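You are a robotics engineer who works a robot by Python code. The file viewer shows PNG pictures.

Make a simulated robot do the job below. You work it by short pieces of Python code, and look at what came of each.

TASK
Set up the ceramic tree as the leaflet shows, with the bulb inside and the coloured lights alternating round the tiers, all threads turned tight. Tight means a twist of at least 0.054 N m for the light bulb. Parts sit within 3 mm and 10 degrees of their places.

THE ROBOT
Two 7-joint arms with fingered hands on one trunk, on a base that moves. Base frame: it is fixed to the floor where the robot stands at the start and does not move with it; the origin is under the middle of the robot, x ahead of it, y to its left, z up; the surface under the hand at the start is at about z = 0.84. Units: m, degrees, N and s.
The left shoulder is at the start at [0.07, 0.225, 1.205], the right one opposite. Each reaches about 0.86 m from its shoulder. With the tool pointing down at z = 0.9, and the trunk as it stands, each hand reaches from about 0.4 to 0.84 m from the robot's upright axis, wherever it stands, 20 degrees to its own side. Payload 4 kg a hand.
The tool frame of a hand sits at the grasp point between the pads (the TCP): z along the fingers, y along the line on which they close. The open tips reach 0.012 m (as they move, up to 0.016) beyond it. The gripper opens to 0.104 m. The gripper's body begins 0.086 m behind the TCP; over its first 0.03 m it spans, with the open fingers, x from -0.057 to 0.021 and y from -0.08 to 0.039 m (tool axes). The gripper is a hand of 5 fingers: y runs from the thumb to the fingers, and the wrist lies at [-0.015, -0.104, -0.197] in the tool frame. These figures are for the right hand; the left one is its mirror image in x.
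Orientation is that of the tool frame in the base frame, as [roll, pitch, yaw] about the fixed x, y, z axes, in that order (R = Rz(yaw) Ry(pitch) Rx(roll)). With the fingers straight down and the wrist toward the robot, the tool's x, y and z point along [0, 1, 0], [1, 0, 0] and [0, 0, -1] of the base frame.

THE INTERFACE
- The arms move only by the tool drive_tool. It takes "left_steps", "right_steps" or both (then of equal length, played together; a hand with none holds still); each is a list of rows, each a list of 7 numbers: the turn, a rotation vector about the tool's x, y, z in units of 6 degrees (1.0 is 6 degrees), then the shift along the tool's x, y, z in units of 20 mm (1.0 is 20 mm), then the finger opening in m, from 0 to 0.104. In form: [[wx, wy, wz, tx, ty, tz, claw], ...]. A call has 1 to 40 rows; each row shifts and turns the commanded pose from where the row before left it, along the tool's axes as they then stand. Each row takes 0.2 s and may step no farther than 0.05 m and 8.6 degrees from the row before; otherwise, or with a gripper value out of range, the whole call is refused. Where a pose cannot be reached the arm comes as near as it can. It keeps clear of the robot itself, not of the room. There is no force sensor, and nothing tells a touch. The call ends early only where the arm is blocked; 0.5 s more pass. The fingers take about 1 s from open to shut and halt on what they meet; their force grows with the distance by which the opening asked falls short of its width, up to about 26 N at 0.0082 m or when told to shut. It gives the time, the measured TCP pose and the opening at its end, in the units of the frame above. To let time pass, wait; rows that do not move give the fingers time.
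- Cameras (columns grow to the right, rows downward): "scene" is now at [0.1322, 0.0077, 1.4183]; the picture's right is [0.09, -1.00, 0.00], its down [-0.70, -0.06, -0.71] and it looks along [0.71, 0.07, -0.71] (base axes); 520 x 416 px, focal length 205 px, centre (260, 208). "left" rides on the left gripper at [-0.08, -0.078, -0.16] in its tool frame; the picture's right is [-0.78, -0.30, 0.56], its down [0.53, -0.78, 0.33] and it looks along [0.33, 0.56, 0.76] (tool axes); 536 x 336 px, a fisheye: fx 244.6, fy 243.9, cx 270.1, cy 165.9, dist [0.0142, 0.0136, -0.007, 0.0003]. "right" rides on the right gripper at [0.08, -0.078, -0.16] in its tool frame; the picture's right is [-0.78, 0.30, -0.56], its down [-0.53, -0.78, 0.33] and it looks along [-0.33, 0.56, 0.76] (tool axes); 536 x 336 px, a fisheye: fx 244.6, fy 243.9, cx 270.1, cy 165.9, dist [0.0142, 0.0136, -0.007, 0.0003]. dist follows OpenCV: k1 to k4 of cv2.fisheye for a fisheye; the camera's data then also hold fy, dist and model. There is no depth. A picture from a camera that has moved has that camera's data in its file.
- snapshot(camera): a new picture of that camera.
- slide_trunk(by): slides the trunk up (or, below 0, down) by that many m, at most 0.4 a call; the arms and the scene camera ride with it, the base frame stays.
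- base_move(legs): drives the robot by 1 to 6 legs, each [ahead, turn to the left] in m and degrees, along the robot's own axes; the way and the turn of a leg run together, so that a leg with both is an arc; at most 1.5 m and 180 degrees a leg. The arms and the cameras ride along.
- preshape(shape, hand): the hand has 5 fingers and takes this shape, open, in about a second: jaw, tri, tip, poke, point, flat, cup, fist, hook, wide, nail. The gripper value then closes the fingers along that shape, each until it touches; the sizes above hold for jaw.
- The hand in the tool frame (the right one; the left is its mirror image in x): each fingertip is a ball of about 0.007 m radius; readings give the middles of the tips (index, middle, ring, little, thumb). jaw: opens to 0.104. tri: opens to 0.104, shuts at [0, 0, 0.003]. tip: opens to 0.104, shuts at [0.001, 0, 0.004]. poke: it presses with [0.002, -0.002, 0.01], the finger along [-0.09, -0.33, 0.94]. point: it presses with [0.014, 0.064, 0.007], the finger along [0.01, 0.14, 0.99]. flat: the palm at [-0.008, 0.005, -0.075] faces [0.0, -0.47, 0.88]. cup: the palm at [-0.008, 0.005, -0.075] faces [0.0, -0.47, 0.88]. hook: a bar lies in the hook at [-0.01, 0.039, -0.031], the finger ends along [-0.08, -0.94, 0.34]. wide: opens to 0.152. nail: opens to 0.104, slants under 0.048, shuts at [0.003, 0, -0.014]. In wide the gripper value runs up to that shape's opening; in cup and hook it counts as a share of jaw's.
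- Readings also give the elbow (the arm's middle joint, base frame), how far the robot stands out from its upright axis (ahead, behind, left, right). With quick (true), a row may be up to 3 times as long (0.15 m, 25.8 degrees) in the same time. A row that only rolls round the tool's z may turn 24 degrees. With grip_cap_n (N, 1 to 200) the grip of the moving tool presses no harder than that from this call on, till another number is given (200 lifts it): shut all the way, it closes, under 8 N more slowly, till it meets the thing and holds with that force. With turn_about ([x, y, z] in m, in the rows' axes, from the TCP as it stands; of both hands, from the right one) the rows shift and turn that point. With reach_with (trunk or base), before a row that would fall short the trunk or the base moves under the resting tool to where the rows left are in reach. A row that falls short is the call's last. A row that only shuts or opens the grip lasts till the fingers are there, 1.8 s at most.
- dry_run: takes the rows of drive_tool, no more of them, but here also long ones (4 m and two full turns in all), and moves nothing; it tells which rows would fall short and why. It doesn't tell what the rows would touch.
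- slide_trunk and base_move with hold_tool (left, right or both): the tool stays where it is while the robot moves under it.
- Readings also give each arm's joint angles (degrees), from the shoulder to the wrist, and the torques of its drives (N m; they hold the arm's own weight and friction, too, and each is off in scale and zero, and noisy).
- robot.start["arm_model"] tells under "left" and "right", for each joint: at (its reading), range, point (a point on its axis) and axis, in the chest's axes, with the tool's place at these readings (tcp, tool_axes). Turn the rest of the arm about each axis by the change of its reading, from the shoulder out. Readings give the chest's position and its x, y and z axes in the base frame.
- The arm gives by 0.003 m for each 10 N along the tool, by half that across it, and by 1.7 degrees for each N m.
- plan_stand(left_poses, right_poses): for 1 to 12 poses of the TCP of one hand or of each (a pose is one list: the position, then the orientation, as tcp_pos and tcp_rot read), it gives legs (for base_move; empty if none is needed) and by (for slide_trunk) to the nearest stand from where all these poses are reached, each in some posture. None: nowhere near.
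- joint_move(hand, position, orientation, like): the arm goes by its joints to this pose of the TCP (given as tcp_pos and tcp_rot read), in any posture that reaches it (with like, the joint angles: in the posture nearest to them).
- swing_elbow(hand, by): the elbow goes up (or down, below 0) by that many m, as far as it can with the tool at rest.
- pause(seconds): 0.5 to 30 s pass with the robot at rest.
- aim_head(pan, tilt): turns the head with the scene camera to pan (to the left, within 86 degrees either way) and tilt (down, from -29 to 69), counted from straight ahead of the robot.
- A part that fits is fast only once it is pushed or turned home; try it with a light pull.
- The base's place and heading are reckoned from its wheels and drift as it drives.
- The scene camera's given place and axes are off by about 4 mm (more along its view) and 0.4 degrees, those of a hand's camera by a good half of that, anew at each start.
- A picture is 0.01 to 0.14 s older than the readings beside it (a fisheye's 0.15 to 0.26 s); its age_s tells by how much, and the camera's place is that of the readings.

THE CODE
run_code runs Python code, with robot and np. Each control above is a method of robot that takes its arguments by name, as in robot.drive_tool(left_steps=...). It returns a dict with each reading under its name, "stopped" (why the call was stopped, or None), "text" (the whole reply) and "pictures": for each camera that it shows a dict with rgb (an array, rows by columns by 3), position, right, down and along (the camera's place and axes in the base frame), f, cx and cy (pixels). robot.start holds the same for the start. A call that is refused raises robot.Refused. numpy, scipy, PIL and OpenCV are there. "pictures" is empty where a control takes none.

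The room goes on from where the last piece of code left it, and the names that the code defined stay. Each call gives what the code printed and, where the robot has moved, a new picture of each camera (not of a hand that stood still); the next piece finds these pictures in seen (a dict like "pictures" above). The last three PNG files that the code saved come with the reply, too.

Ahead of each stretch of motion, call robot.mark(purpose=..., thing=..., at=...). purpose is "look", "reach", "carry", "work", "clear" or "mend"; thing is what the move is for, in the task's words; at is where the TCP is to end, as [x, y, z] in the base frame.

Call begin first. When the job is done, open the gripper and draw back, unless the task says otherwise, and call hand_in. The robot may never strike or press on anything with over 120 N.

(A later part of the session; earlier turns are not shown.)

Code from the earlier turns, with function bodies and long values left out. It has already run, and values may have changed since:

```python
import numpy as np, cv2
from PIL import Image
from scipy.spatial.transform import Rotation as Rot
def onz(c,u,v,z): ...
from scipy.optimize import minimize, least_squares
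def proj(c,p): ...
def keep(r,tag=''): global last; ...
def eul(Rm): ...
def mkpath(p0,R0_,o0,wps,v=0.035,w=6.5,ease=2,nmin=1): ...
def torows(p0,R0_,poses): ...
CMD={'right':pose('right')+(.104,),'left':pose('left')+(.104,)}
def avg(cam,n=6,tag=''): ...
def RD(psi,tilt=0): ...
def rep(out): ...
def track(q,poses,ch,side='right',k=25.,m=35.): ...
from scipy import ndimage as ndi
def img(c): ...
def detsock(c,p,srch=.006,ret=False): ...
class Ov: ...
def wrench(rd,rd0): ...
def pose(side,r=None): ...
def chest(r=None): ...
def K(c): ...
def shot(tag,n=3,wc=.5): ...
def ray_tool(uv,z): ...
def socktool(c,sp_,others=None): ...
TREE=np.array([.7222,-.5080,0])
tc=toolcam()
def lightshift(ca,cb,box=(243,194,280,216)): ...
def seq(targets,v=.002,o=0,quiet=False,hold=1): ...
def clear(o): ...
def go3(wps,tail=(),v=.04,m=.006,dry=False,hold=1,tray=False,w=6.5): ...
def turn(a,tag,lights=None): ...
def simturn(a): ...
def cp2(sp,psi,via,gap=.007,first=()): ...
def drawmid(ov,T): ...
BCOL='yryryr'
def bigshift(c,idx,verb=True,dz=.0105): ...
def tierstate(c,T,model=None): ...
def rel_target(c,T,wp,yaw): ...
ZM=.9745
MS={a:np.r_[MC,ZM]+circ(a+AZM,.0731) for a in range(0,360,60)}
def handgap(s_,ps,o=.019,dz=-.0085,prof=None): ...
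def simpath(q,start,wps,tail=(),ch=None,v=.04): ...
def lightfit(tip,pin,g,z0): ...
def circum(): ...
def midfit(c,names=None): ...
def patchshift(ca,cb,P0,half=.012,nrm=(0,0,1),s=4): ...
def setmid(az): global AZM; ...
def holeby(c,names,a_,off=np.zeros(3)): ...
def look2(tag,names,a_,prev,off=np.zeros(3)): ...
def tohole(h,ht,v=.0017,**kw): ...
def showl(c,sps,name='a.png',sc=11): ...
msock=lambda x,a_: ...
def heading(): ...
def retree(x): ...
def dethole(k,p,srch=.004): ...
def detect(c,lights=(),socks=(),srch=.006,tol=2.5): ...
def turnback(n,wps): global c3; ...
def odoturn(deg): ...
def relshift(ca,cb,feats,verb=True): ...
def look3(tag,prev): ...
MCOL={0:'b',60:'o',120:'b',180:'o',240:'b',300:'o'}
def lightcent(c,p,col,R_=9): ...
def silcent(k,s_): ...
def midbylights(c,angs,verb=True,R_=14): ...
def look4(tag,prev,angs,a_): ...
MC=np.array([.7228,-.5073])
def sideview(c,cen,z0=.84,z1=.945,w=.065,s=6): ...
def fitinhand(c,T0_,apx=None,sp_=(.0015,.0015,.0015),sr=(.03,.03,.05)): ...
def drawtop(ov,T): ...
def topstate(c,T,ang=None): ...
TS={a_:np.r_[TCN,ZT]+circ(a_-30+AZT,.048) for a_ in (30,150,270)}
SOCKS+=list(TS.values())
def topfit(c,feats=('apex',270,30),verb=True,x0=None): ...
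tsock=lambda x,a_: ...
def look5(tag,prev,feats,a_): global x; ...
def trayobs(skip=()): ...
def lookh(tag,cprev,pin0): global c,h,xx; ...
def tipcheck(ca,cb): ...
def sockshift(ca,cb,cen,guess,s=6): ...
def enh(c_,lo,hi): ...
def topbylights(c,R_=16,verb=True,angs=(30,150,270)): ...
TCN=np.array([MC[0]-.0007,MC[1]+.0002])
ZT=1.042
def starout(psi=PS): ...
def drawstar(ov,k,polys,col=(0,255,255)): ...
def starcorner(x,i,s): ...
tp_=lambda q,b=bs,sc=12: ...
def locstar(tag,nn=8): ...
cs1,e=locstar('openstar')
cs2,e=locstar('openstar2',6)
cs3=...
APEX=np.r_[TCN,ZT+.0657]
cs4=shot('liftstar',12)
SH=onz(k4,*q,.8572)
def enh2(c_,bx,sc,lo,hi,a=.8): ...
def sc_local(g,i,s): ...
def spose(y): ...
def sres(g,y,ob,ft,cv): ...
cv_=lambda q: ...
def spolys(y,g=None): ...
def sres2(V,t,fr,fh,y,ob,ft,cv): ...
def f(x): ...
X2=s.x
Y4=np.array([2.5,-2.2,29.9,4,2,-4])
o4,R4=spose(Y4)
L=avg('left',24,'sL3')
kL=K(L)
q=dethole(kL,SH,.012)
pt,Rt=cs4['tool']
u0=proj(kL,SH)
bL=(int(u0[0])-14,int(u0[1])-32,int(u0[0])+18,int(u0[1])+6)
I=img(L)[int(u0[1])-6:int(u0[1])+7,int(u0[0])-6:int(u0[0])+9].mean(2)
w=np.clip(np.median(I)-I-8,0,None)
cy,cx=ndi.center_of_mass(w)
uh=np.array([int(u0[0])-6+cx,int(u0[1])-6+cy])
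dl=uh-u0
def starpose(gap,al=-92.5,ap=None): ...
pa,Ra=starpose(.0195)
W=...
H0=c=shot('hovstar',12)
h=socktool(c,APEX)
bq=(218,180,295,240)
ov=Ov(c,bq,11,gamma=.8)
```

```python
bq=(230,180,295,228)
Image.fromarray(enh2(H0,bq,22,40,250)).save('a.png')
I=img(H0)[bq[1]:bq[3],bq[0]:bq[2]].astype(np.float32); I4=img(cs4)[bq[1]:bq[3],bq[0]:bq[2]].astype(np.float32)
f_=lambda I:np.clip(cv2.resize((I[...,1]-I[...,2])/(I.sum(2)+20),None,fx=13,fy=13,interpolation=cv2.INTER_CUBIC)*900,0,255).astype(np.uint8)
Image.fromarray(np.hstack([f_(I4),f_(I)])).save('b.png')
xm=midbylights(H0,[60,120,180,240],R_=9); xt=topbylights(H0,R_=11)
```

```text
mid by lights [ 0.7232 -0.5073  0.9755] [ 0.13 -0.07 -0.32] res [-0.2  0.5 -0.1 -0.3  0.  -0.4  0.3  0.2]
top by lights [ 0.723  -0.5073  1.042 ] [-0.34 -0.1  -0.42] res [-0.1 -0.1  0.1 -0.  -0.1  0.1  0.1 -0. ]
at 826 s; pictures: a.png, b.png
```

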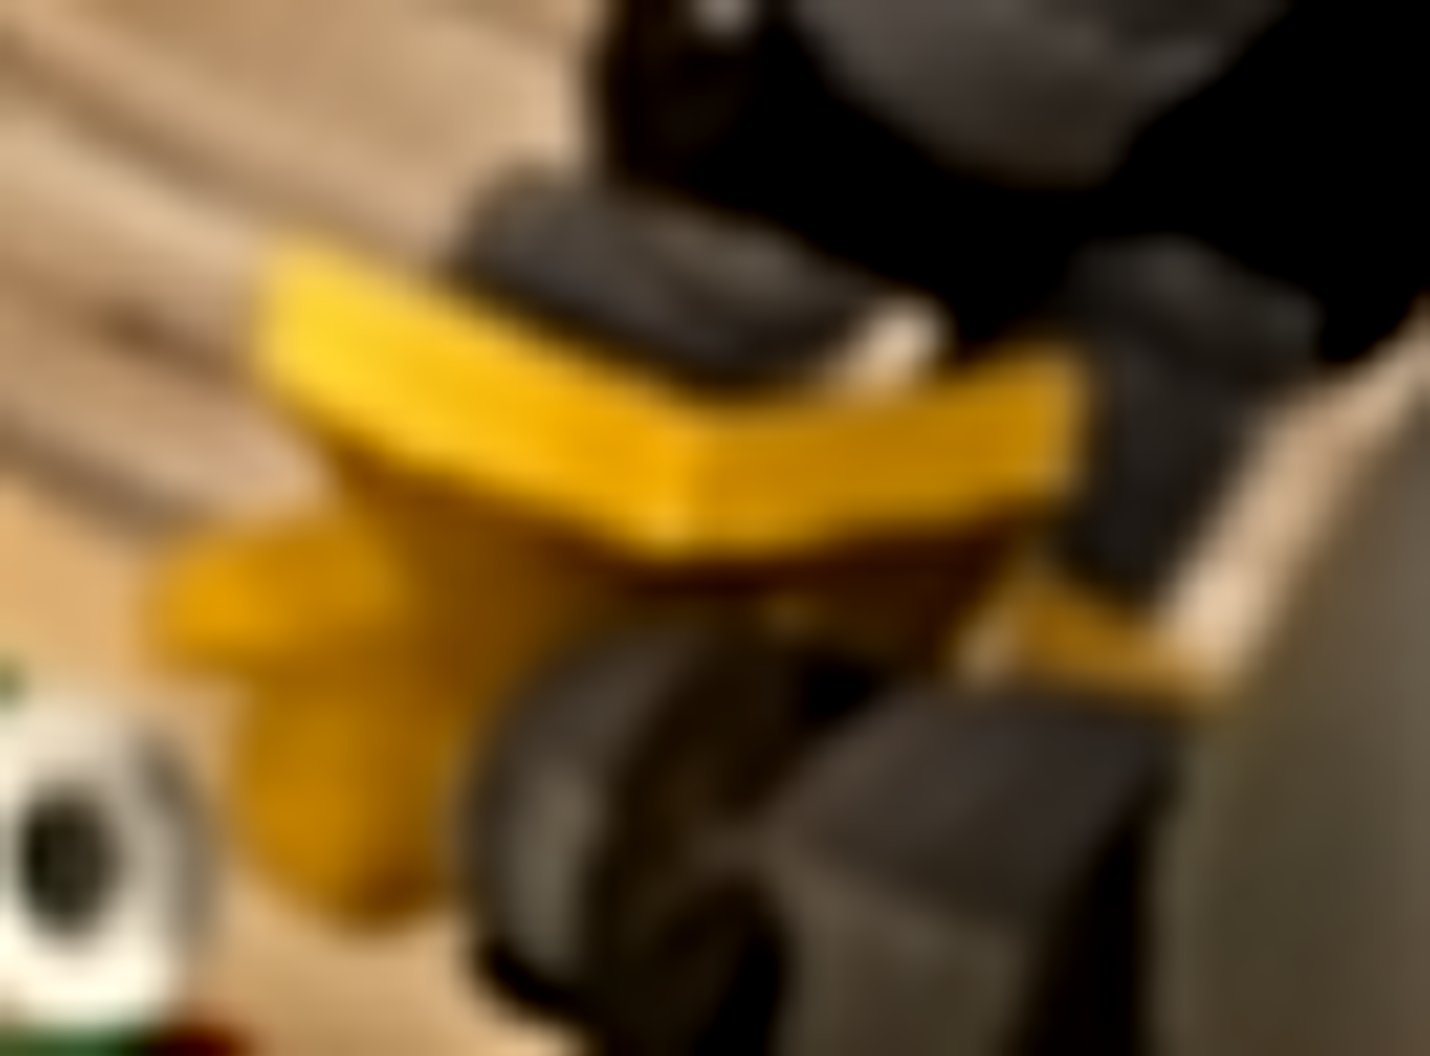

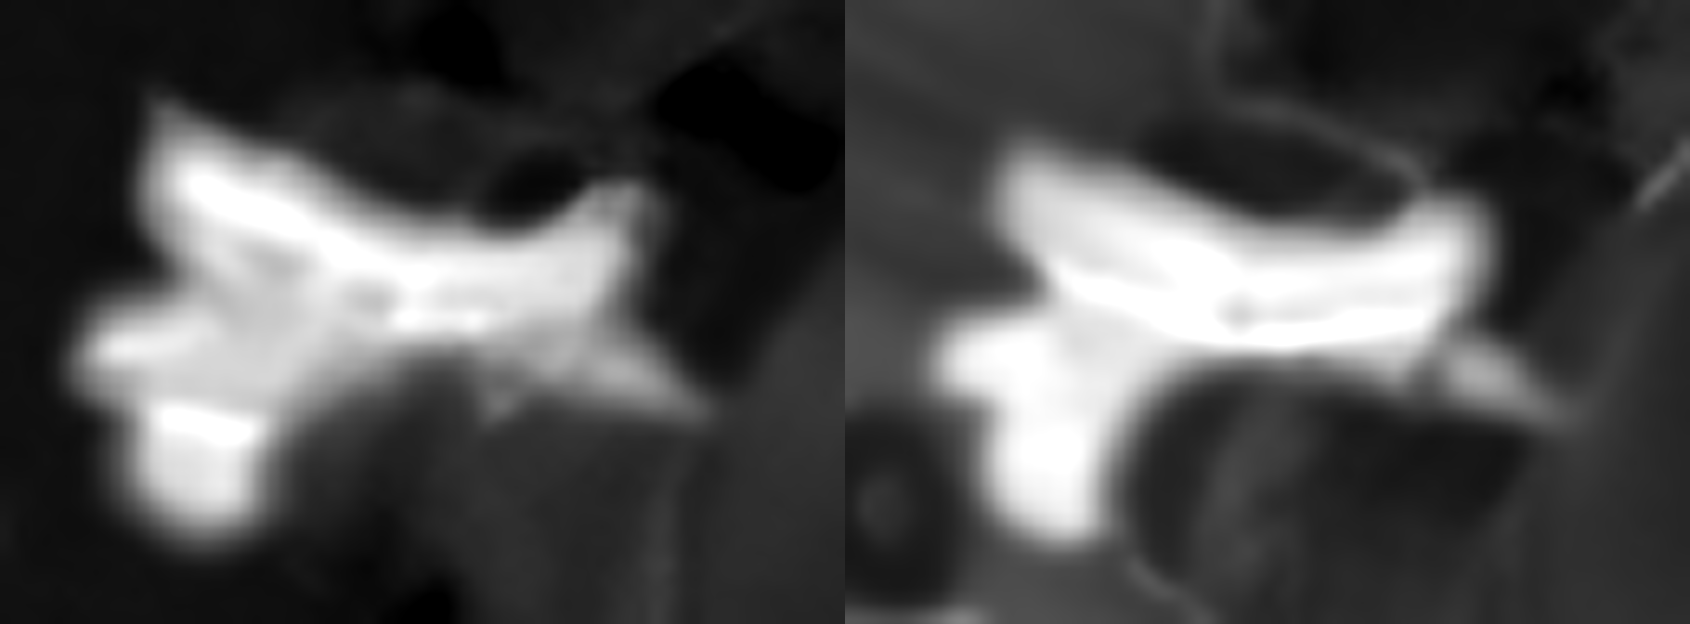

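```python
O5={(2,1):(285,228),(2,-1):(250,385),(1,1):(700,405),(1,-1):(670,560),(0,1):(1088,345),(0,-1):(1062,490),(4,-1):(135,655),(4,1):(160,545)}
V=X2[:8].reshape(4,2); t_,fr,fh=X2[8:11]
s=least_squares(lambda y:np.r_[sres2(V,t_,fr,fh,y,O5,[(210,780),(222,845),(270,895),(360,930),(430,912)],cv_),(y[2]-30.2)/.7],X2[17:]); Y5=s.x; print(Y5.round(2),X2[17:].round(2),s.fun.round(1))
Y4=np.r_[2.2,-2.1,30.0,4+Y5[3]-X2[20],2+Y5[4]-X2[21],-4+Y5[5]-X2[22]]; o4,R4=spose(Y4); print(Y4)
Rs=H0['tool'][1]@R4; print('star axis in world',Rs[:,2].round(3),'plane azimuth',np.degrees(np.arctan2(Rs[1,0],Rs[0,0]))%180)
def apexfit(c):
    k=K(c); q=detsock(k,APEX,.005); return q
q=apexfit(H0); xt_=xt[:3]+Rot.from_rotvec(xt[3:]).as_matrix()@[0,0,.0657]; hz=socktool(H0,xt_); hole_t=ray_tool(q,hz[2]); print(q,hz*1e3,hole_t*1e3,'in star frame',R4.T@(hole_t*1e3-o4))
```

```text
[ 1.74 -1.89 30.71  3.12  0.87 -6.76] [ 2.73 -2.51 30.2   3.6   1.71 -3.23] [-0.3  0.7 -0.6 -0.  -0.6 -0.4 -0.8 -1.1  1.1 -0.1  1.   0.8 -1.3  0.4 -0.3 -1.8 -1.4  1.6  1.2 -0.1 -2.4  0.7]
[ 2.2    -2.1    30.      3.5251  1.1666 -7.5291]
star axis in world [-0.004  0.015  1.   ] plane azimuth 91.09002232880685
[232.3151 218.5452] [ 4.2961 -5.5546 47.6853] [ 4.3193 -5.5675 47.6853] in star frame [ -2.1223  -2.0917 -17.8999]
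at 826 s; pictures: none, as the robot has not moved
```

```python
Y4[:3]=[2.1,-2.15,30.]; o4,R4=spose(Y4); rd0=dict(last)
def starstep(c,h,gap,lat=(0,0),yaw=0,v=.002):
    """h: hole in the tool frame (m). Move so that the foot stands gap above the hole."""
    p,Rr,o=CMD['right']; Rt=c['tool'][1]; foot=(o4+R4@np.r_[lat,0])*1e-3
    Rz=Rot.from_euler('z',yaw,degrees=True).as_matrix(); d=Rt@h+[0,0,gap]-Rz@Rt@foot
    P1=mkpath(p,Rr,0,[(p+d,Rz@Rr,0)],v,ease=0); P1+=P1[-1:]
    r=keep(robot.drive_tool(right_steps=torows(p,Rr,P1))); CMD['right']=P1[-1]; print('t',r['time'],r['stopped'] or '','moved',(d*1e3).round(1),'err',((pose('right')[0]-P1[-1][0])*1e3).round(1))
def lookstar(tag,prev):
    c=shot(tag,12); k=K(c)
    def parts(c):
        k=K(c); uv=[lightcent(c,TS[a_]+[0,0,.011],'p',11) for a_ in (30,150,270)]+[lightcent(c,MS[a_]+[0,0,.011],MCOL[a_],9) for a_ in (60,120,180,240)]
        return np.array(uv)
    PW=np.array([TS[a_]+[0,0,.011] for a_ in (30,150,270)]+[MS[a_]+[0,0,.011] for a_ in (60,120,180,240)])
    u0,u1=parts(H0),parts(c); k0=K(H0); P0=np.array([onz(k0,*q,p_[2]) for q,p_ in zip(u0,PW)])
    s=least_squares(lambda x:np.r_[((proj(k,P0+x)-u1)/.15).ravel(),x[2]/.0012],np.zeros(3),x_scale=.001,loss='soft_l1')
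    w=H0['tool'][0]+H0['tool'][1]@hole_t+s.x; h=c['tool'][1].T@(w-c['tool'][0])
    print('   shift',(s.x*1e3).round(1),'res px',(s.fun[:-1]*.15).round(1)); print('   hole in tool',(h*1e3).round(1),'px',proj(tc,h).round(1),'star frame',(R4.T@(h*1e3-o4)).round(1),'F',wrench(last,rd0)[0],'open',last['right_opening'],'star shift',lightshift(H0,c,box=(240,186,282,212)))
    bq=(222,185,285,235); ov=Ov(c,bq,14,gamma=.85); ov.hc(k,w,.003); ov.hc(k,w,.0072); drawstar(ov,tc,spolys(Y4)[-1:])
    Image.fromarray(np.hstack([Ov(prev,bq,14,gamma=.85).im,ov.im])).save('a.png'); return c,h
robot.mark(purpose='carry',thing='star',at=[float(v) for v in pose('right')[0]+[-.002,.002,-.018]])
starstep(H0,hole_t,.012,yaw=-3)
c,h=lookstar('st1',H0)
```

```text
t 827.3  moved [-2.1  1.9 -5.9] err [ 3.  -0.2 -2.1]
   shift [ 0.5  0.6 -1.6] res px [ 0.1  0.1 -0.3 -0.  -0.  -0.2 -0.2 -0.   0.1  0.1  0.   0.1  0.3 -0.1]
   hole in tool [ 2.6 -2.7 42.7] px [237.2 215.9] star frame [ -0.3   0.3 -12.7] F [ 0.3 -0.7 -0.2] open 0.0007 star shift (array([0.93, 0.22]), np.float32(1.7), 0.986)
at 827 s; pictures: scene, right, a.png
```

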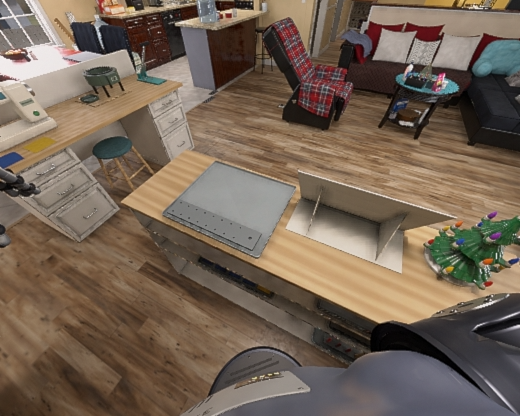

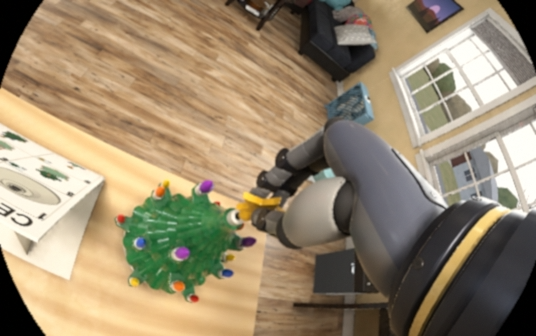

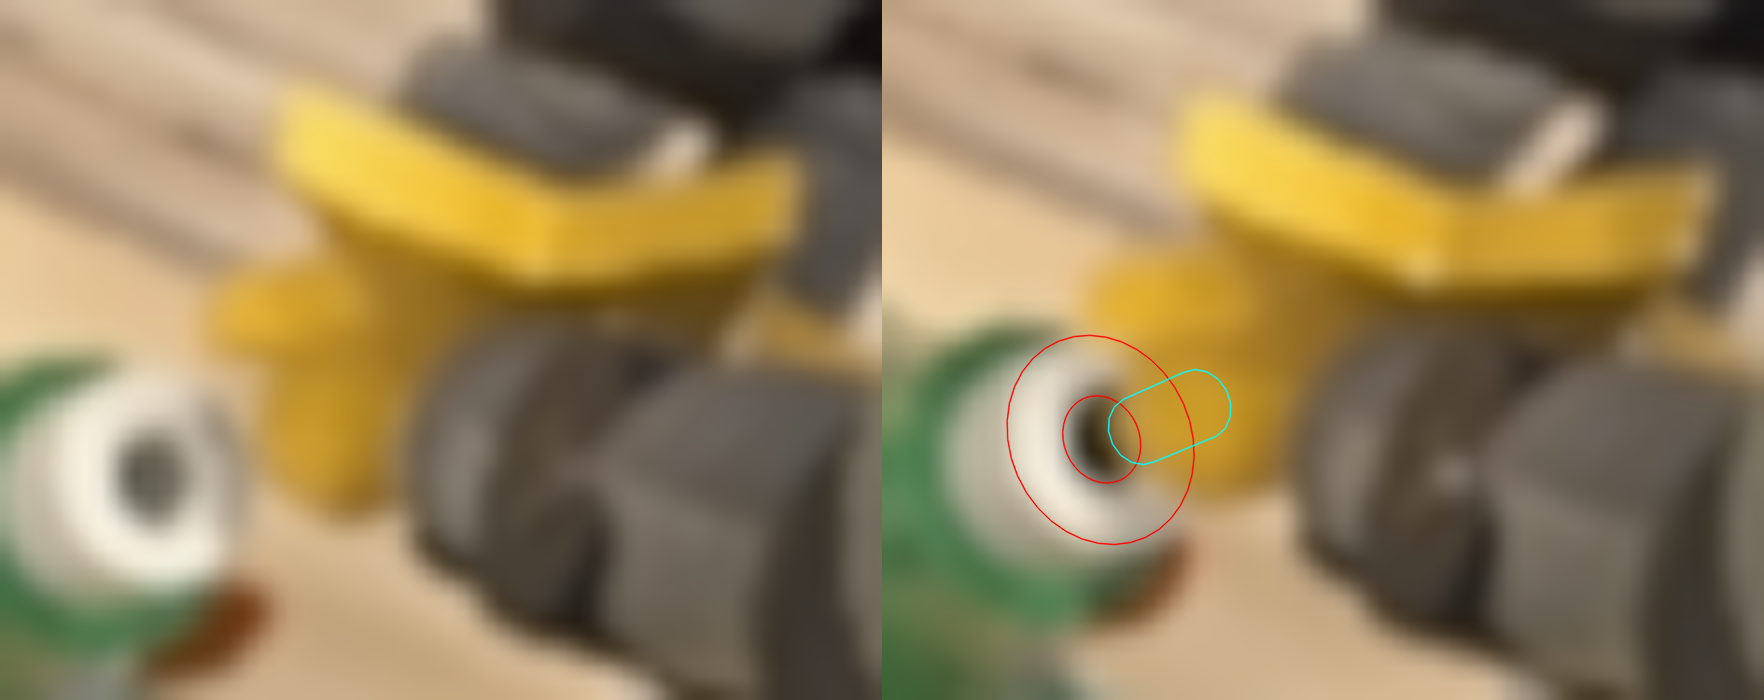

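```python
cst1=c; bq=(230,180,295,228)
Image.fromarray(enh2(c,bq,22,40,250)).save('a.png')
bz=(230,202,256,226)
Image.fromarray(np.vstack([np.hstack([enh2(cs2,bz,20,20,150),enh2(cs3,bz,20,20,150),enh2(cs4,bz,20,40,190)]),np.hstack([enh2(H0,bz,20,60,240),enh2(c,bz,20,40,240),enh2(cs1,bz,20,20,150)])])).save('b.png')
print(proj(tc,socktool(cs2,SH)),proj(tc,socktool(cs3,SH)),proj(tc,socktool(cs1,SH)),(np.array(last['right_fingertips'])[[0,1,4]]*1e3).round(1).tolist())
```

```text
[244.2335 213.2262] [244.2148 213.2339] [247.2174 211.5311] [[8.4, 6.6, 3.7], [-8.6, 9.0, 4.1], [0.2, -8.9, 2.8]]
at 827 s; pictures: a.png, b.png
```

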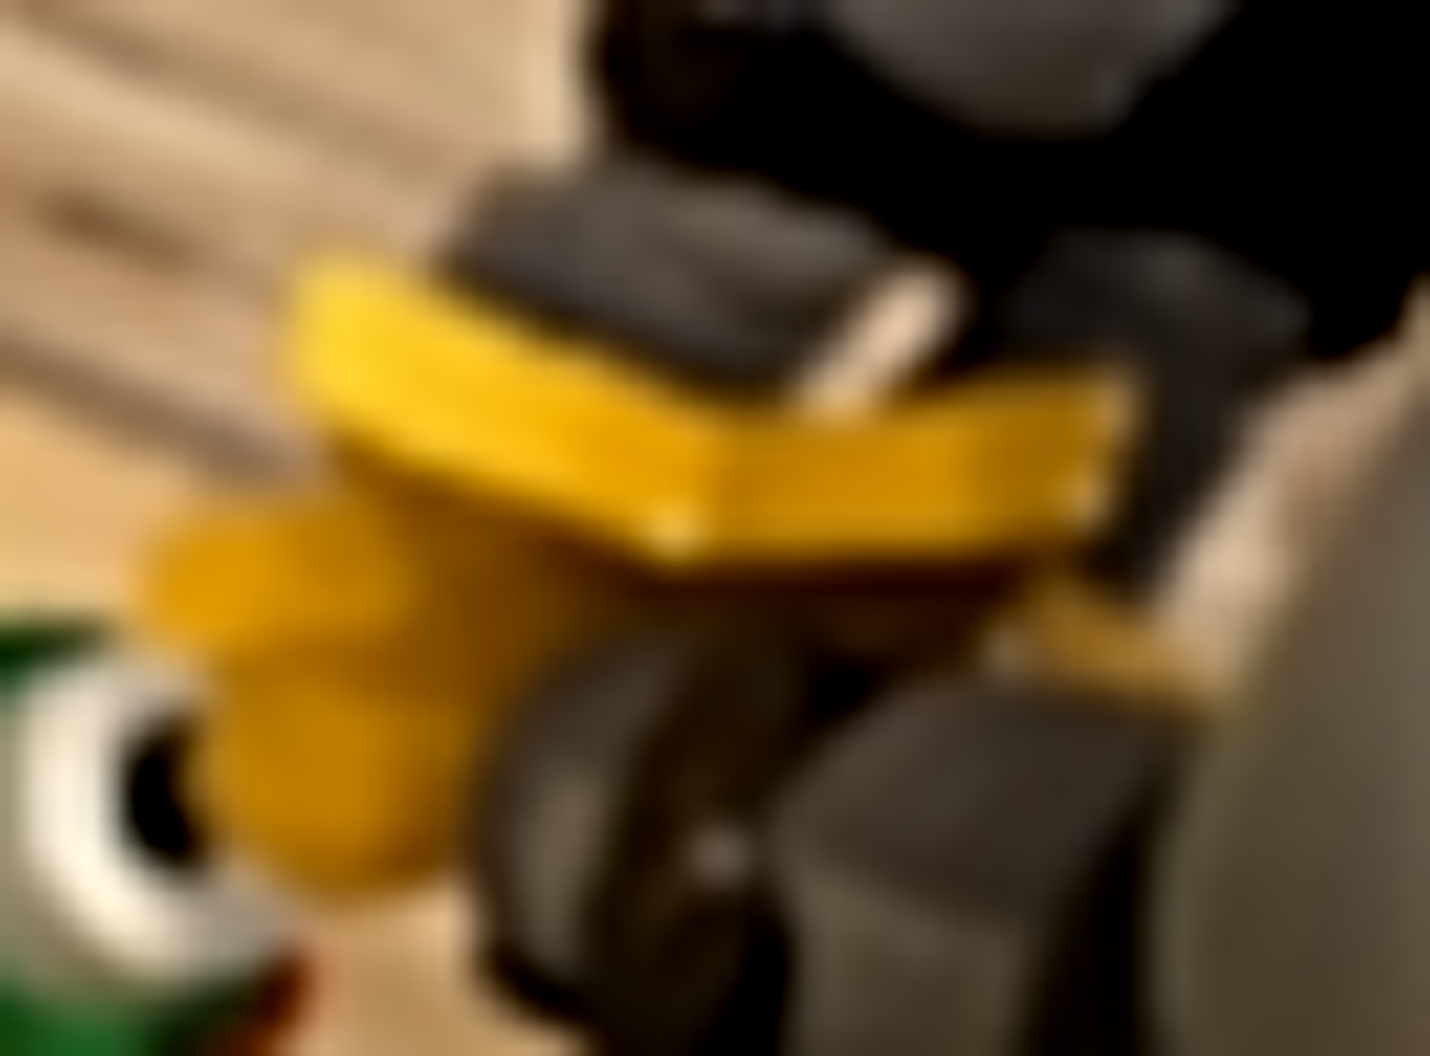

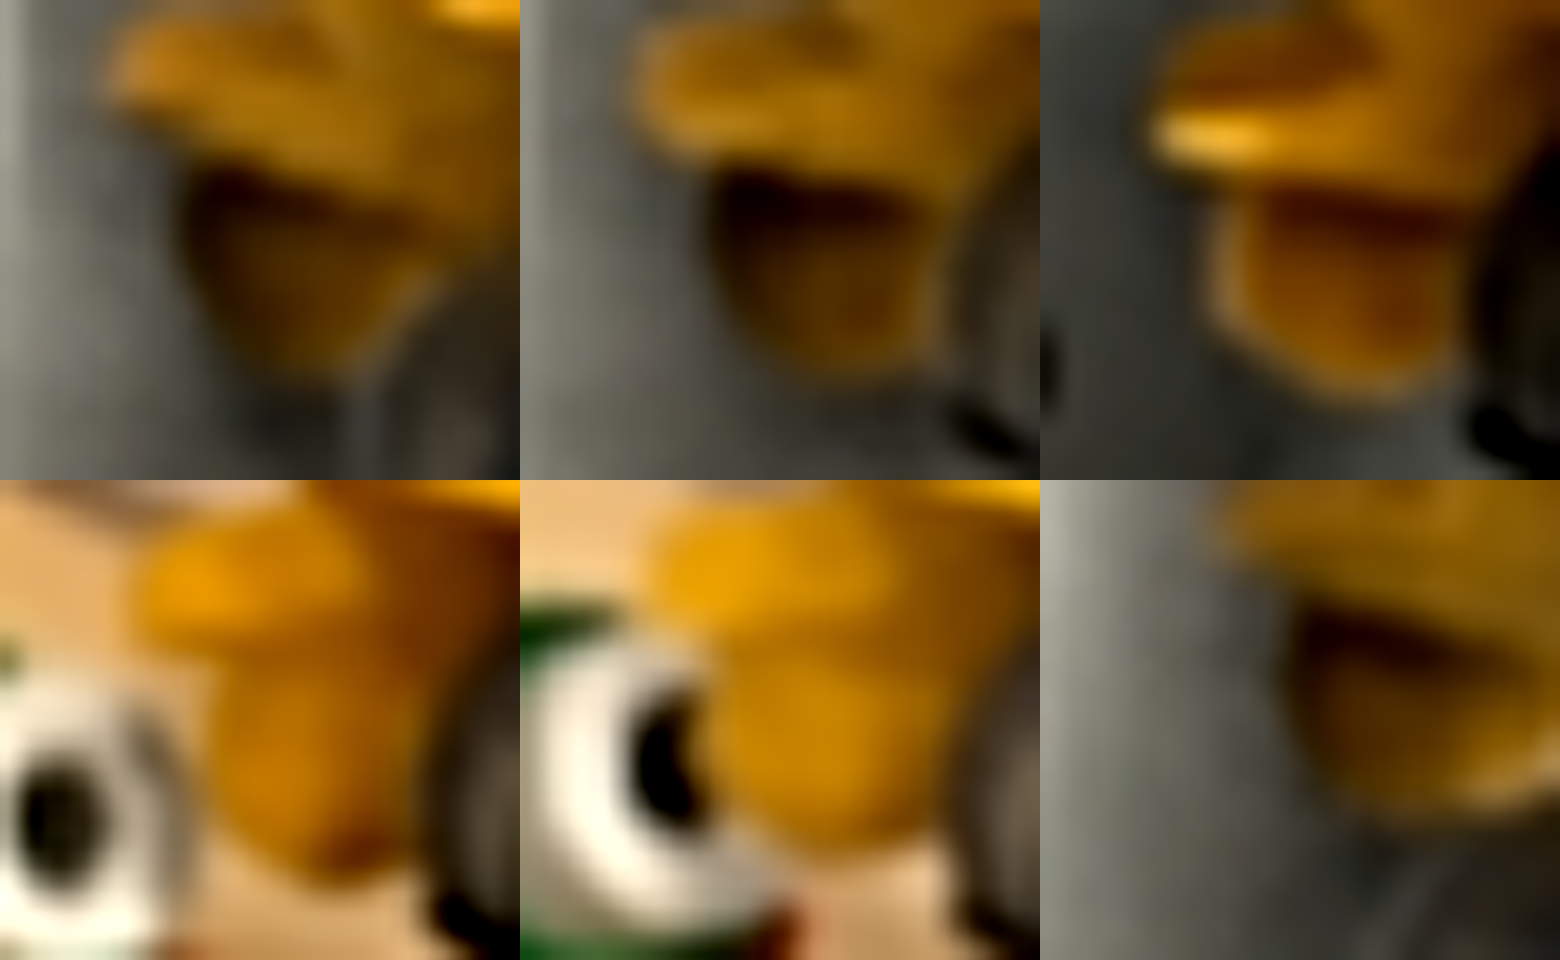

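```python
O6={(2,1):(320,245),(2,-1):(280,390),(1,1):(725,420),(1,-1):(680,565),(0,1):(1145,370),(0,-1):(1095,535),(4,-1):(140,630),(4,1):(165,520)}
s=least_squares(lambda y:np.r_[sres2(V,t_,fr,fh,y,O6,[(205,720),(215,820),(265,875),(345,905),(430,880)],cv_),(y[2]-30.2)/.7],X2[17:]); Y6=s.x; print(Y6.round(2),Y5.round(2))
Y4=np.r_[2.3,-1.8,30.0,Y6[3:]+[.4,.3,-.8]]; o4,R4=spose(Y4); pe=o4-8*R4[:,2]; print('pin end',pe.round(2),proj(tc,pe*1e-3).round(1))
Rs=c['tool'][1]@R4; print('axis',Rs[:,2].round(3),'az',np.degrees(np.arctan2(Rs[1,0],Rs[0,0]))%180)
def pinstep(c,h,depth,lat=(0,0,0),v=.0017):
    """bring the pin's end to 'depth' under the hole's mouth"""
    p,Rr,o=CMD['right']; Rt=c['tool'][1]; d=Rt@(h-pe*1e-3)-[0,0,depth]+np.array(lat)
    P1=mkpath(p,Rr,0,[(p+d,Rr,0)],v,ease=0); P1+=P1[-1:]
    r=keep(robot.drive_tool(right_steps=torows(p,Rr,P1))); CMD['right']=P1[-1]; print('t',r['time'],r['stopped'] or '','moved',(d*1e3).round(1),'err',((pose('right')[0]-P1[-1][0])*1e3).round(1))
print((c['tool'][1]@(h-pe*1e-3)*1e3).round(1))
pinstep(c,h,.0015)
c,h=lookstar('st2',cst1); print(lightshift(cst1,c,box=(240,186,282,212)))
```

```text
[ 2.63 -0.96 30.58  1.31  3.75 -7.21] [ 1.74 -1.89 30.71  3.12  0.87 -6.76]
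pin end [ 2.85 -2.08 37.98] [239.5 214.4]
axis [-0.04  -0.032  0.999] az 88.97997960723319
[-0.3 -0.3 -4.7]
t 828.3  moved [-0.3 -0.3 -6.2] err [ 2.9 -1.5 -1. ]
   shift [ 0.6  0.2 -2.2] res px [ 0.3 -0.1 -0.2 -0.3  0.1 -0.2 -0.2  0.3  0.2  0.1 -0.   0.1 -0.   0.1]
   hole in tool [ 2.7 -1.9 38.3] px [239.5 214.4] star frame [ 0.2  0.2 -8.3] F [ 1.3 -0.7 -2. ] open 0.0007 star shift (array([0.94, 0.22]), np.float32(1.9), 0.981)
(array([ 0.02, -0.01]), np.float32(0.2), 0.998)
at 828 s; pictures: scene, right, a.png
```

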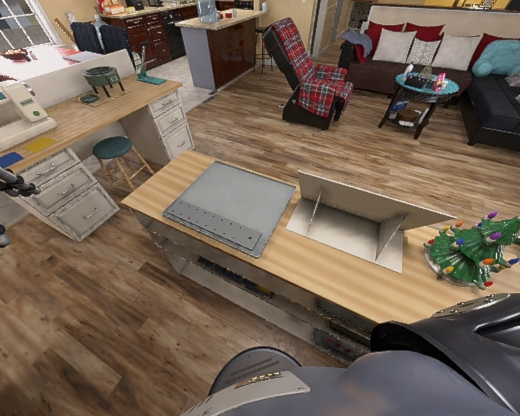

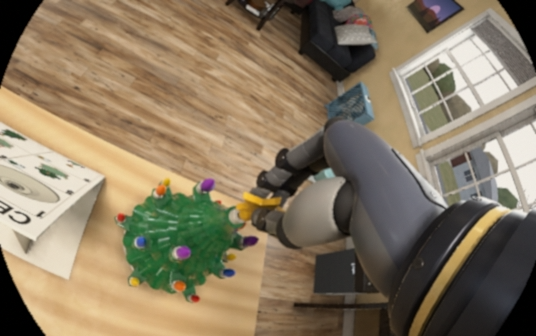

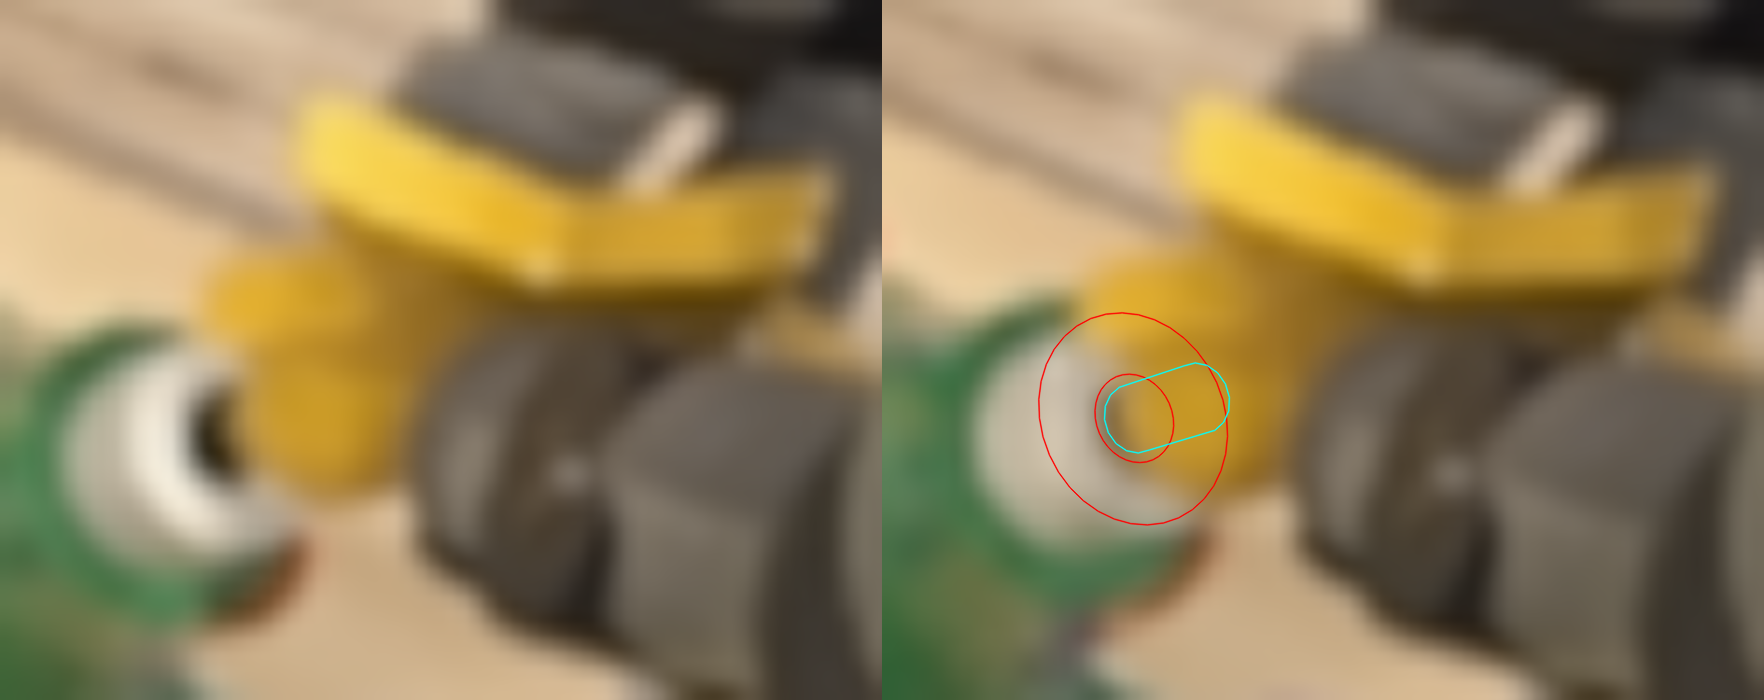

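```python
cst2=c
pinstep(c,h,.0045)
c,h=lookstar('st3',cst2); print(lightshift(cst1,c,box=(240,186,282,212)))
```

```text
t 829.3  moved [ 0.2 -0.2 -4.8] err [ 3.8 -1.1 -1.6]
   shift [ 1.9 -0.1 -2.8] res px [ 0.1 -0.  -0.4 -0.4  0.  -0.4 -0.3  0.3  0.1  0.3 -0.   0.   0.2  0. ]
   hole in tool [ 2.6 -1.6 32.8] px [242.5 213.1] star frame [-0.1  0.3 -2.8] F [ 1.5 -0.3 -1.2] open 0.0007 star shift (array([0.66, 0.24]), np.float32(2.5), 0.981)
(array([-0.3, -0. ]), np.float32(0.8), 0.995)
at 829 s; pictures: scene, right, a.png
```

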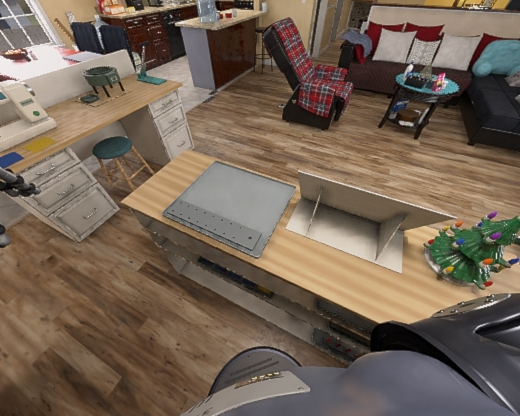

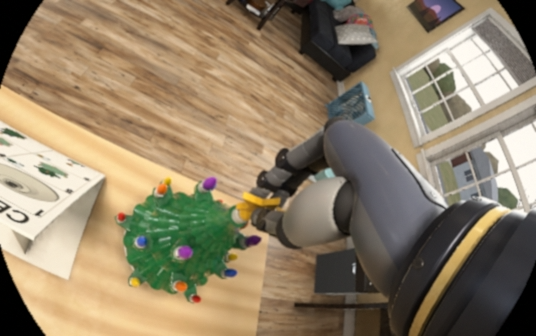

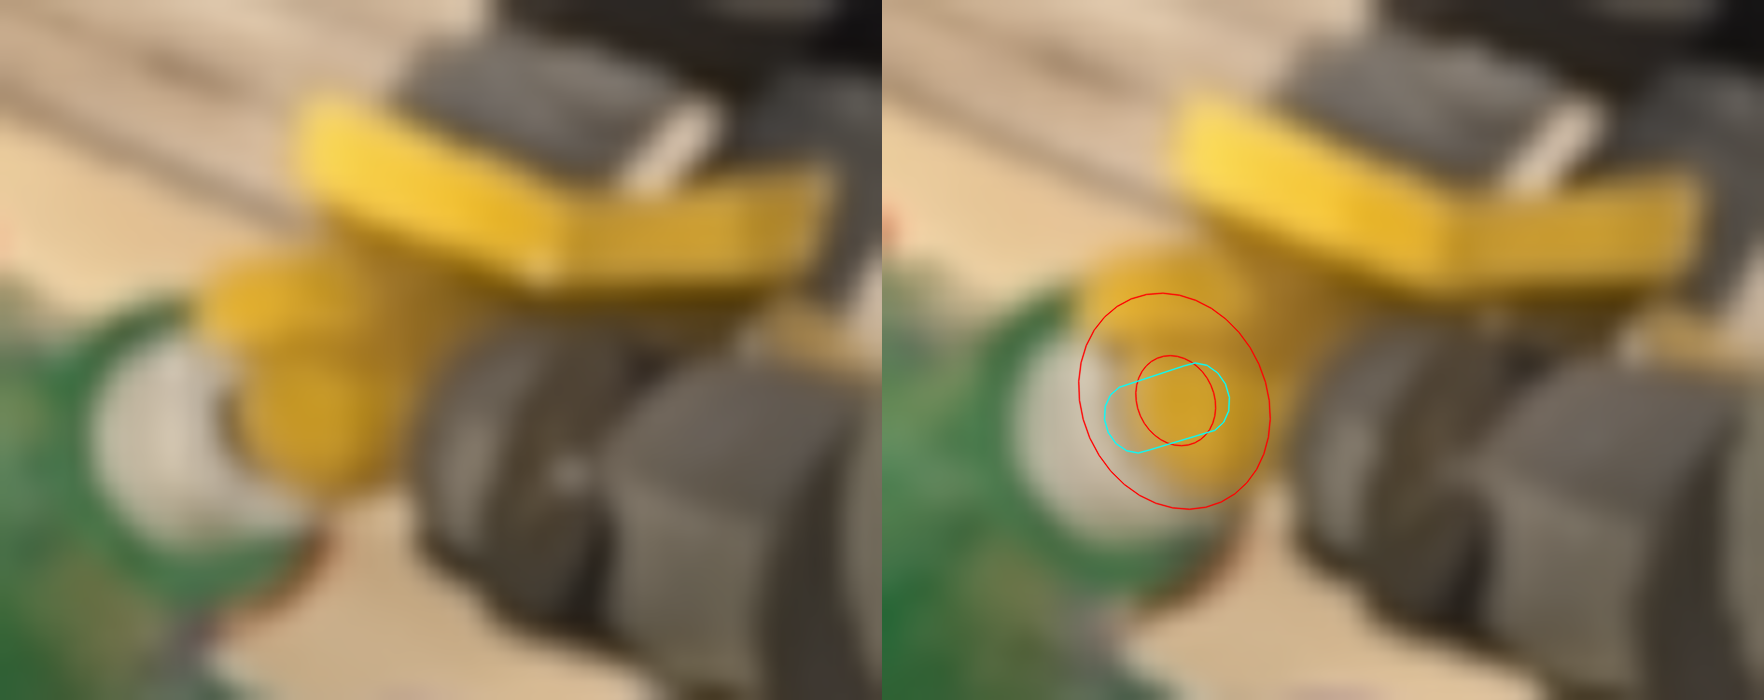

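```python
cst3=c
p,Rr,o=CMD['right']; seq([p+[0,0,-.0036]],v=.0013)
c,h=lookstar('st4',cst3); print(lightshift(cst3,c,box=(240,186,282,212)))
Rs=c['tool'][1]@R4; print('axis',Rs[:,2].round(3),'az',np.degrees(np.arctan2(Rs[1,0],Rs[0,0]))%180)
```

```text
t 830.2  pos [ 0.7233 -0.5076  1.1369] err [ 3.5 -0.4  0.2]
   shift [ 0.9  0.6 -2.1] res px [ 0.3 -0.1 -0.1 -0.4 -0.2 -0.1 -0.2  0.   0.2  0.2  0.   0.1  0.1  0.1]
   hole in tool [ 2.7 -1.4 30.5] px [243.7 212.5] star frame [-0.3  0.4 -0.5] F [ 0.4 -0.4 -3.4] open 0.0006 star shift (array([1.  , 0.24]), np.float32(3.0), 0.979)
(array([ 0.34, -0.01]), np.float32(0.2), 0.996)
axis [-0.043 -0.032  0.999] az 89.06591701688235
at 830 s; pictures: scene, a.png
```

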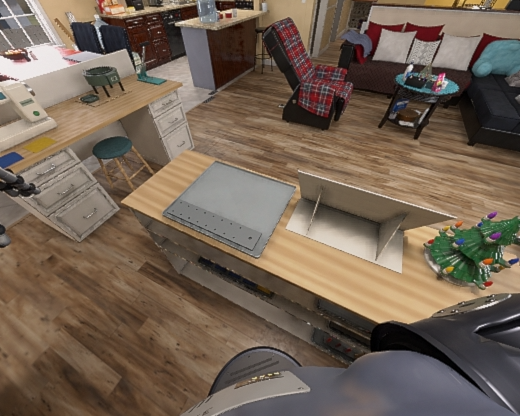

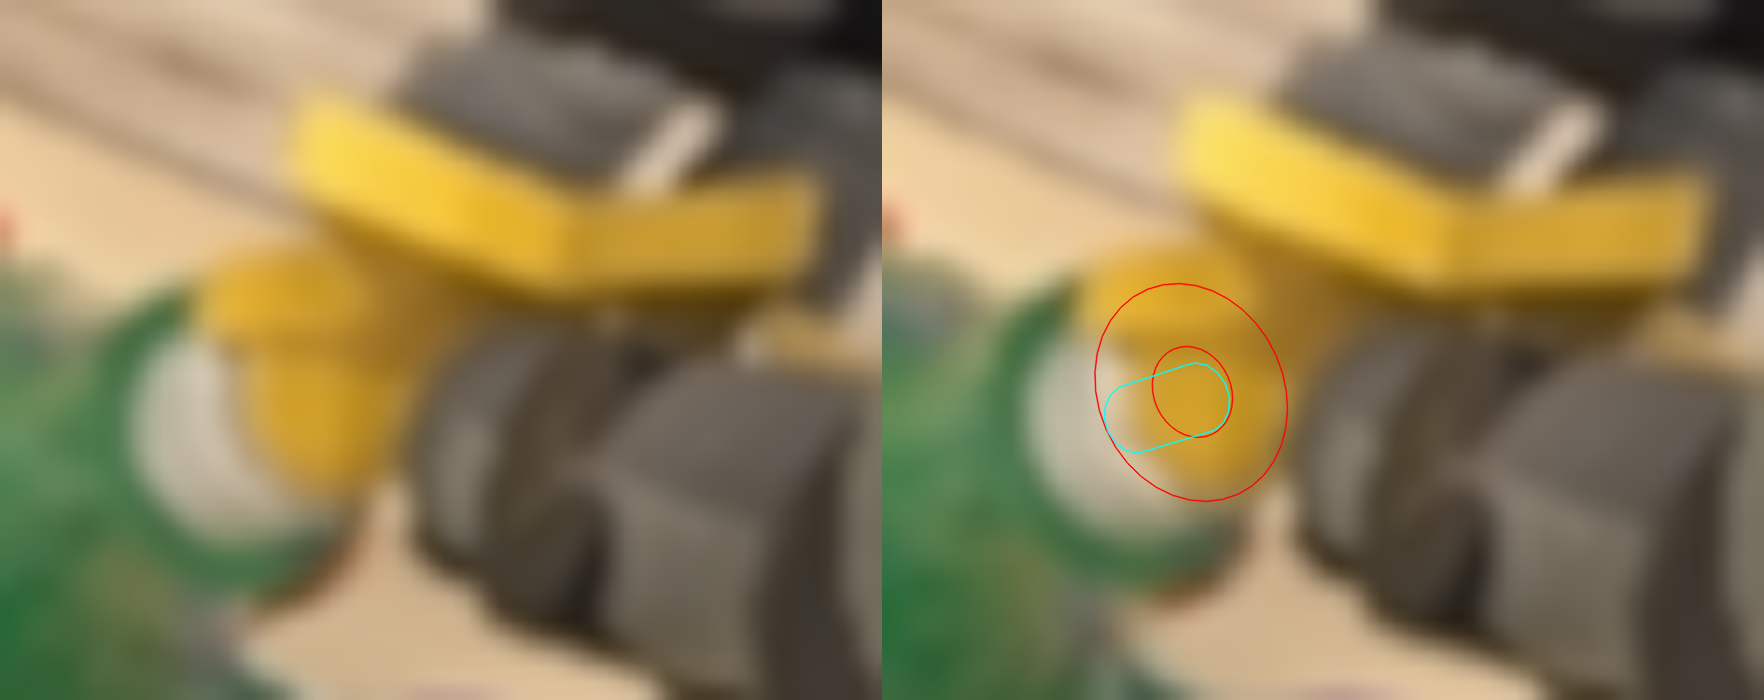

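```python
p,Rr,_=CMD['right']; CARRY=np.zeros((0,4)); o_=.03
robot.mark(purpose='clear',thing='star',at=[float(v) for v in p+[0,0,.05]])
P1=[(p+[0,0,.0005],Rr,.014),(p+[0,0,.001],Rr,.022),(p+[0,0,.002],Rr,o_),(p+[0,0,.004],Rr,o_)]; P1+=mkpath(P1[-1][0],Rr,o_,[(p+[0,0,.05],Rr,o_)],.012)
rows=torows(p,Rr,P1); print(robot.dry_run(right_steps=rows)['text'][:80], rep(track(last['right_joint angles'],P1,chest(),k=0)))
r=keep(robot.drive_tool(right_steps=rows)); CMD['right']=P1[-1]; print(r['time'],r['stopped'],pose('right')[0],r['right_opening'],r['right_joint angles'])
cF=c=shot('stardone',14)
xm=midbylights(c,[60,120,180,240],R_=8)
Image.fromarray(Ov(c,(105,165,275,315),7,gamma=.9).im).save('a.png')
```

```text
every row is in reach
right fingertips at the last pose, as now bent (base frame elb 427 fore 203 wr 166 cam 148 hand 145 tree 21 | err 0 4:7 138:144 -75:-75 98:99 21:22 4:11 129:132 step 2
833.7 None [ 0.7228 -0.5078  1.1851] 0.0277 [4.5, 143.5, -74.7, 97.2, 18.5, 11.2, 134.0]
mid by lights [ 0.7243 -0.5069  0.9736] [ 0.11 -0.04 -0.31] res [-0.   0.2 -0.3 -0.  -0.  -0.3  0.4  0.2]
at 834 s; pictures: scene, right, a.png
```

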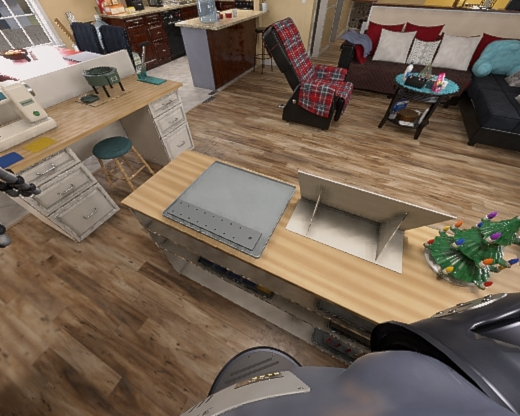

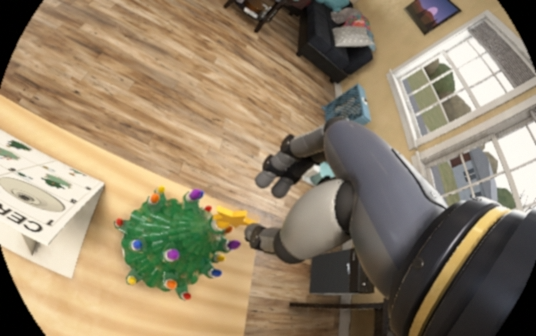

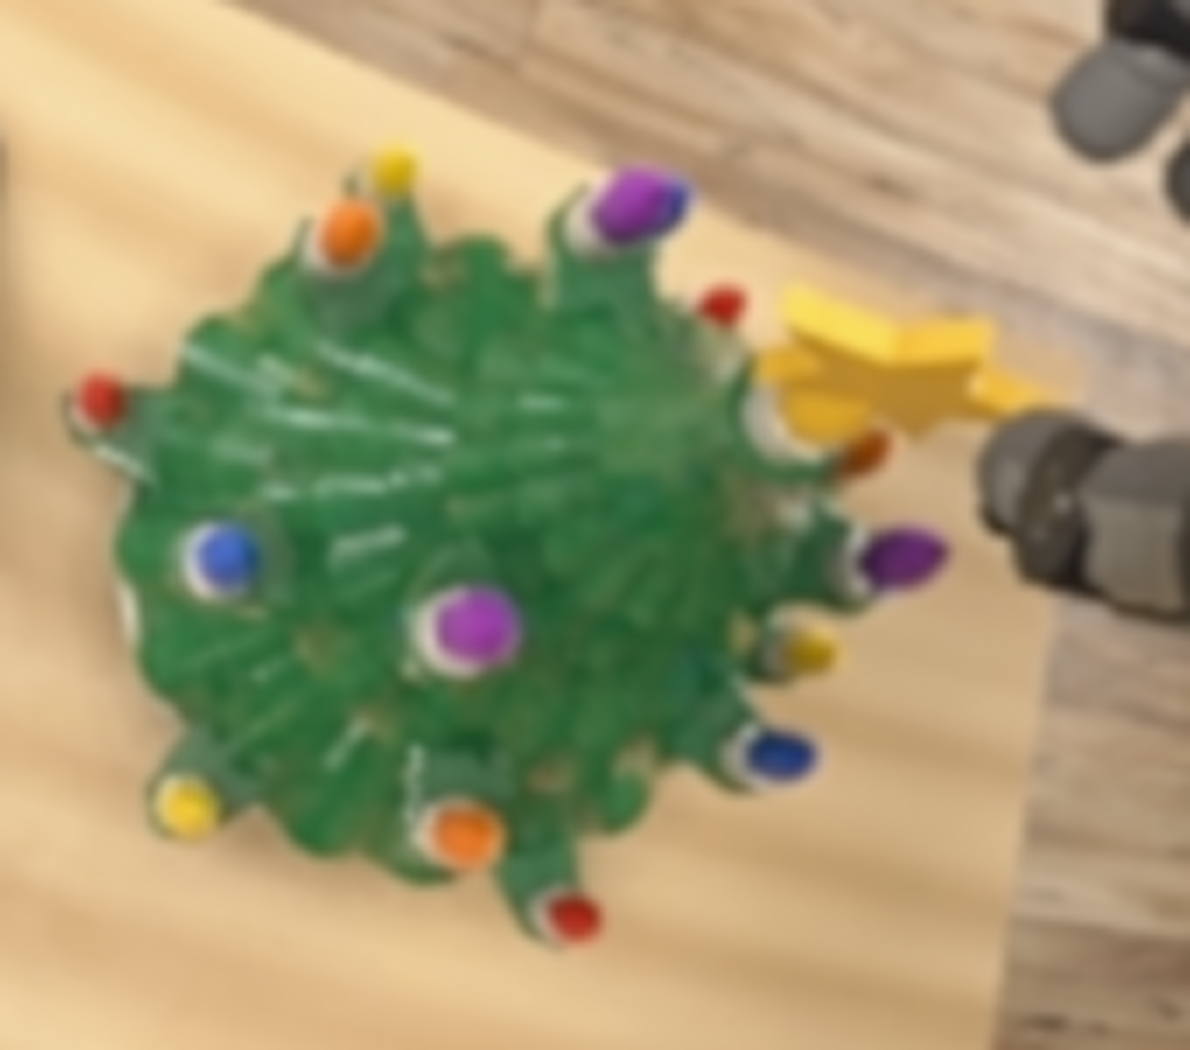

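```python
bq=(200,195,262,240); Image.fromarray(enh2(cF,bq,22,40,250)).save('a.png')
k=K(cF)
def tierfit(c,pts,cols,cen,R_,lab):
    k=K(c); uv=np.array([lightcent(c,p_+[0,0,.011],cl,R_) for p_,cl in zip(pts,cols)]); M=np.array(pts)-cen
    f=lambda y:np.r_[((np.array([silcent(k,s_) for s_ in M@Rot.from_rotvec(y[3:]).as_matrix().T+y[:3]])-uv)/.3).ravel(),y[3:5]/.01,(y[2]-cen[2])/.0005]
    x0=np.r_[cen,0,0,0]; stp=np.array([2e-4]*3+[2e-3]*3); s=least_squares(f,x0,jac=lambda y:np.stack([(f(y+e)-f(y-e))/2/e.sum() for e in np.diag(stp)],1),x_scale=stp)
    print(lab,s.x[:3].round(4),np.degrees(s.x[3:]).round(2),'res',(s.fun[:-3]*.3).round(1)); return s.x
SB=np.array(SOCKS[:6]); xb=tierfit(cF,list(SB),BCOL,SB.mean(0),6,'big')
xm=tierfit(cF,[MS[a_] for a_ in (60,120,180,240)],[MCOL[a_] for a_ in (60,120,180,240)],np.r_[MC,ZM],7,'mid')
xt=tierfit(cF,[TS[a_] for a_ in (30,150,270)],'ppp',np.r_[TCN,ZT],9,'top'); print(TREE)
```

```text
big [ 0.7239 -0.5067  0.9001] [ 0.25  0.1  -0.94] res [-0.1 -0.6  0.3  0.2 -0.4  0.1  0.   0.   0.4 -0.2 -0.2  0.4]
mid [ 0.7241 -0.5068  0.9743] [ 0.55 -0.18 -0.23] res [-0.   0.  -0.3 -0.   0.  -0.2  0.4  0.2]
top [ 0.7236 -0.5067  1.042 ] [ 0.1  -0.14 -0.42] res [-0.2 -0.   0.1 -0.1  0.1  0.1]
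[ 0.7222 -0.508   0.    ]
at 834 s; pictures: a.png
```

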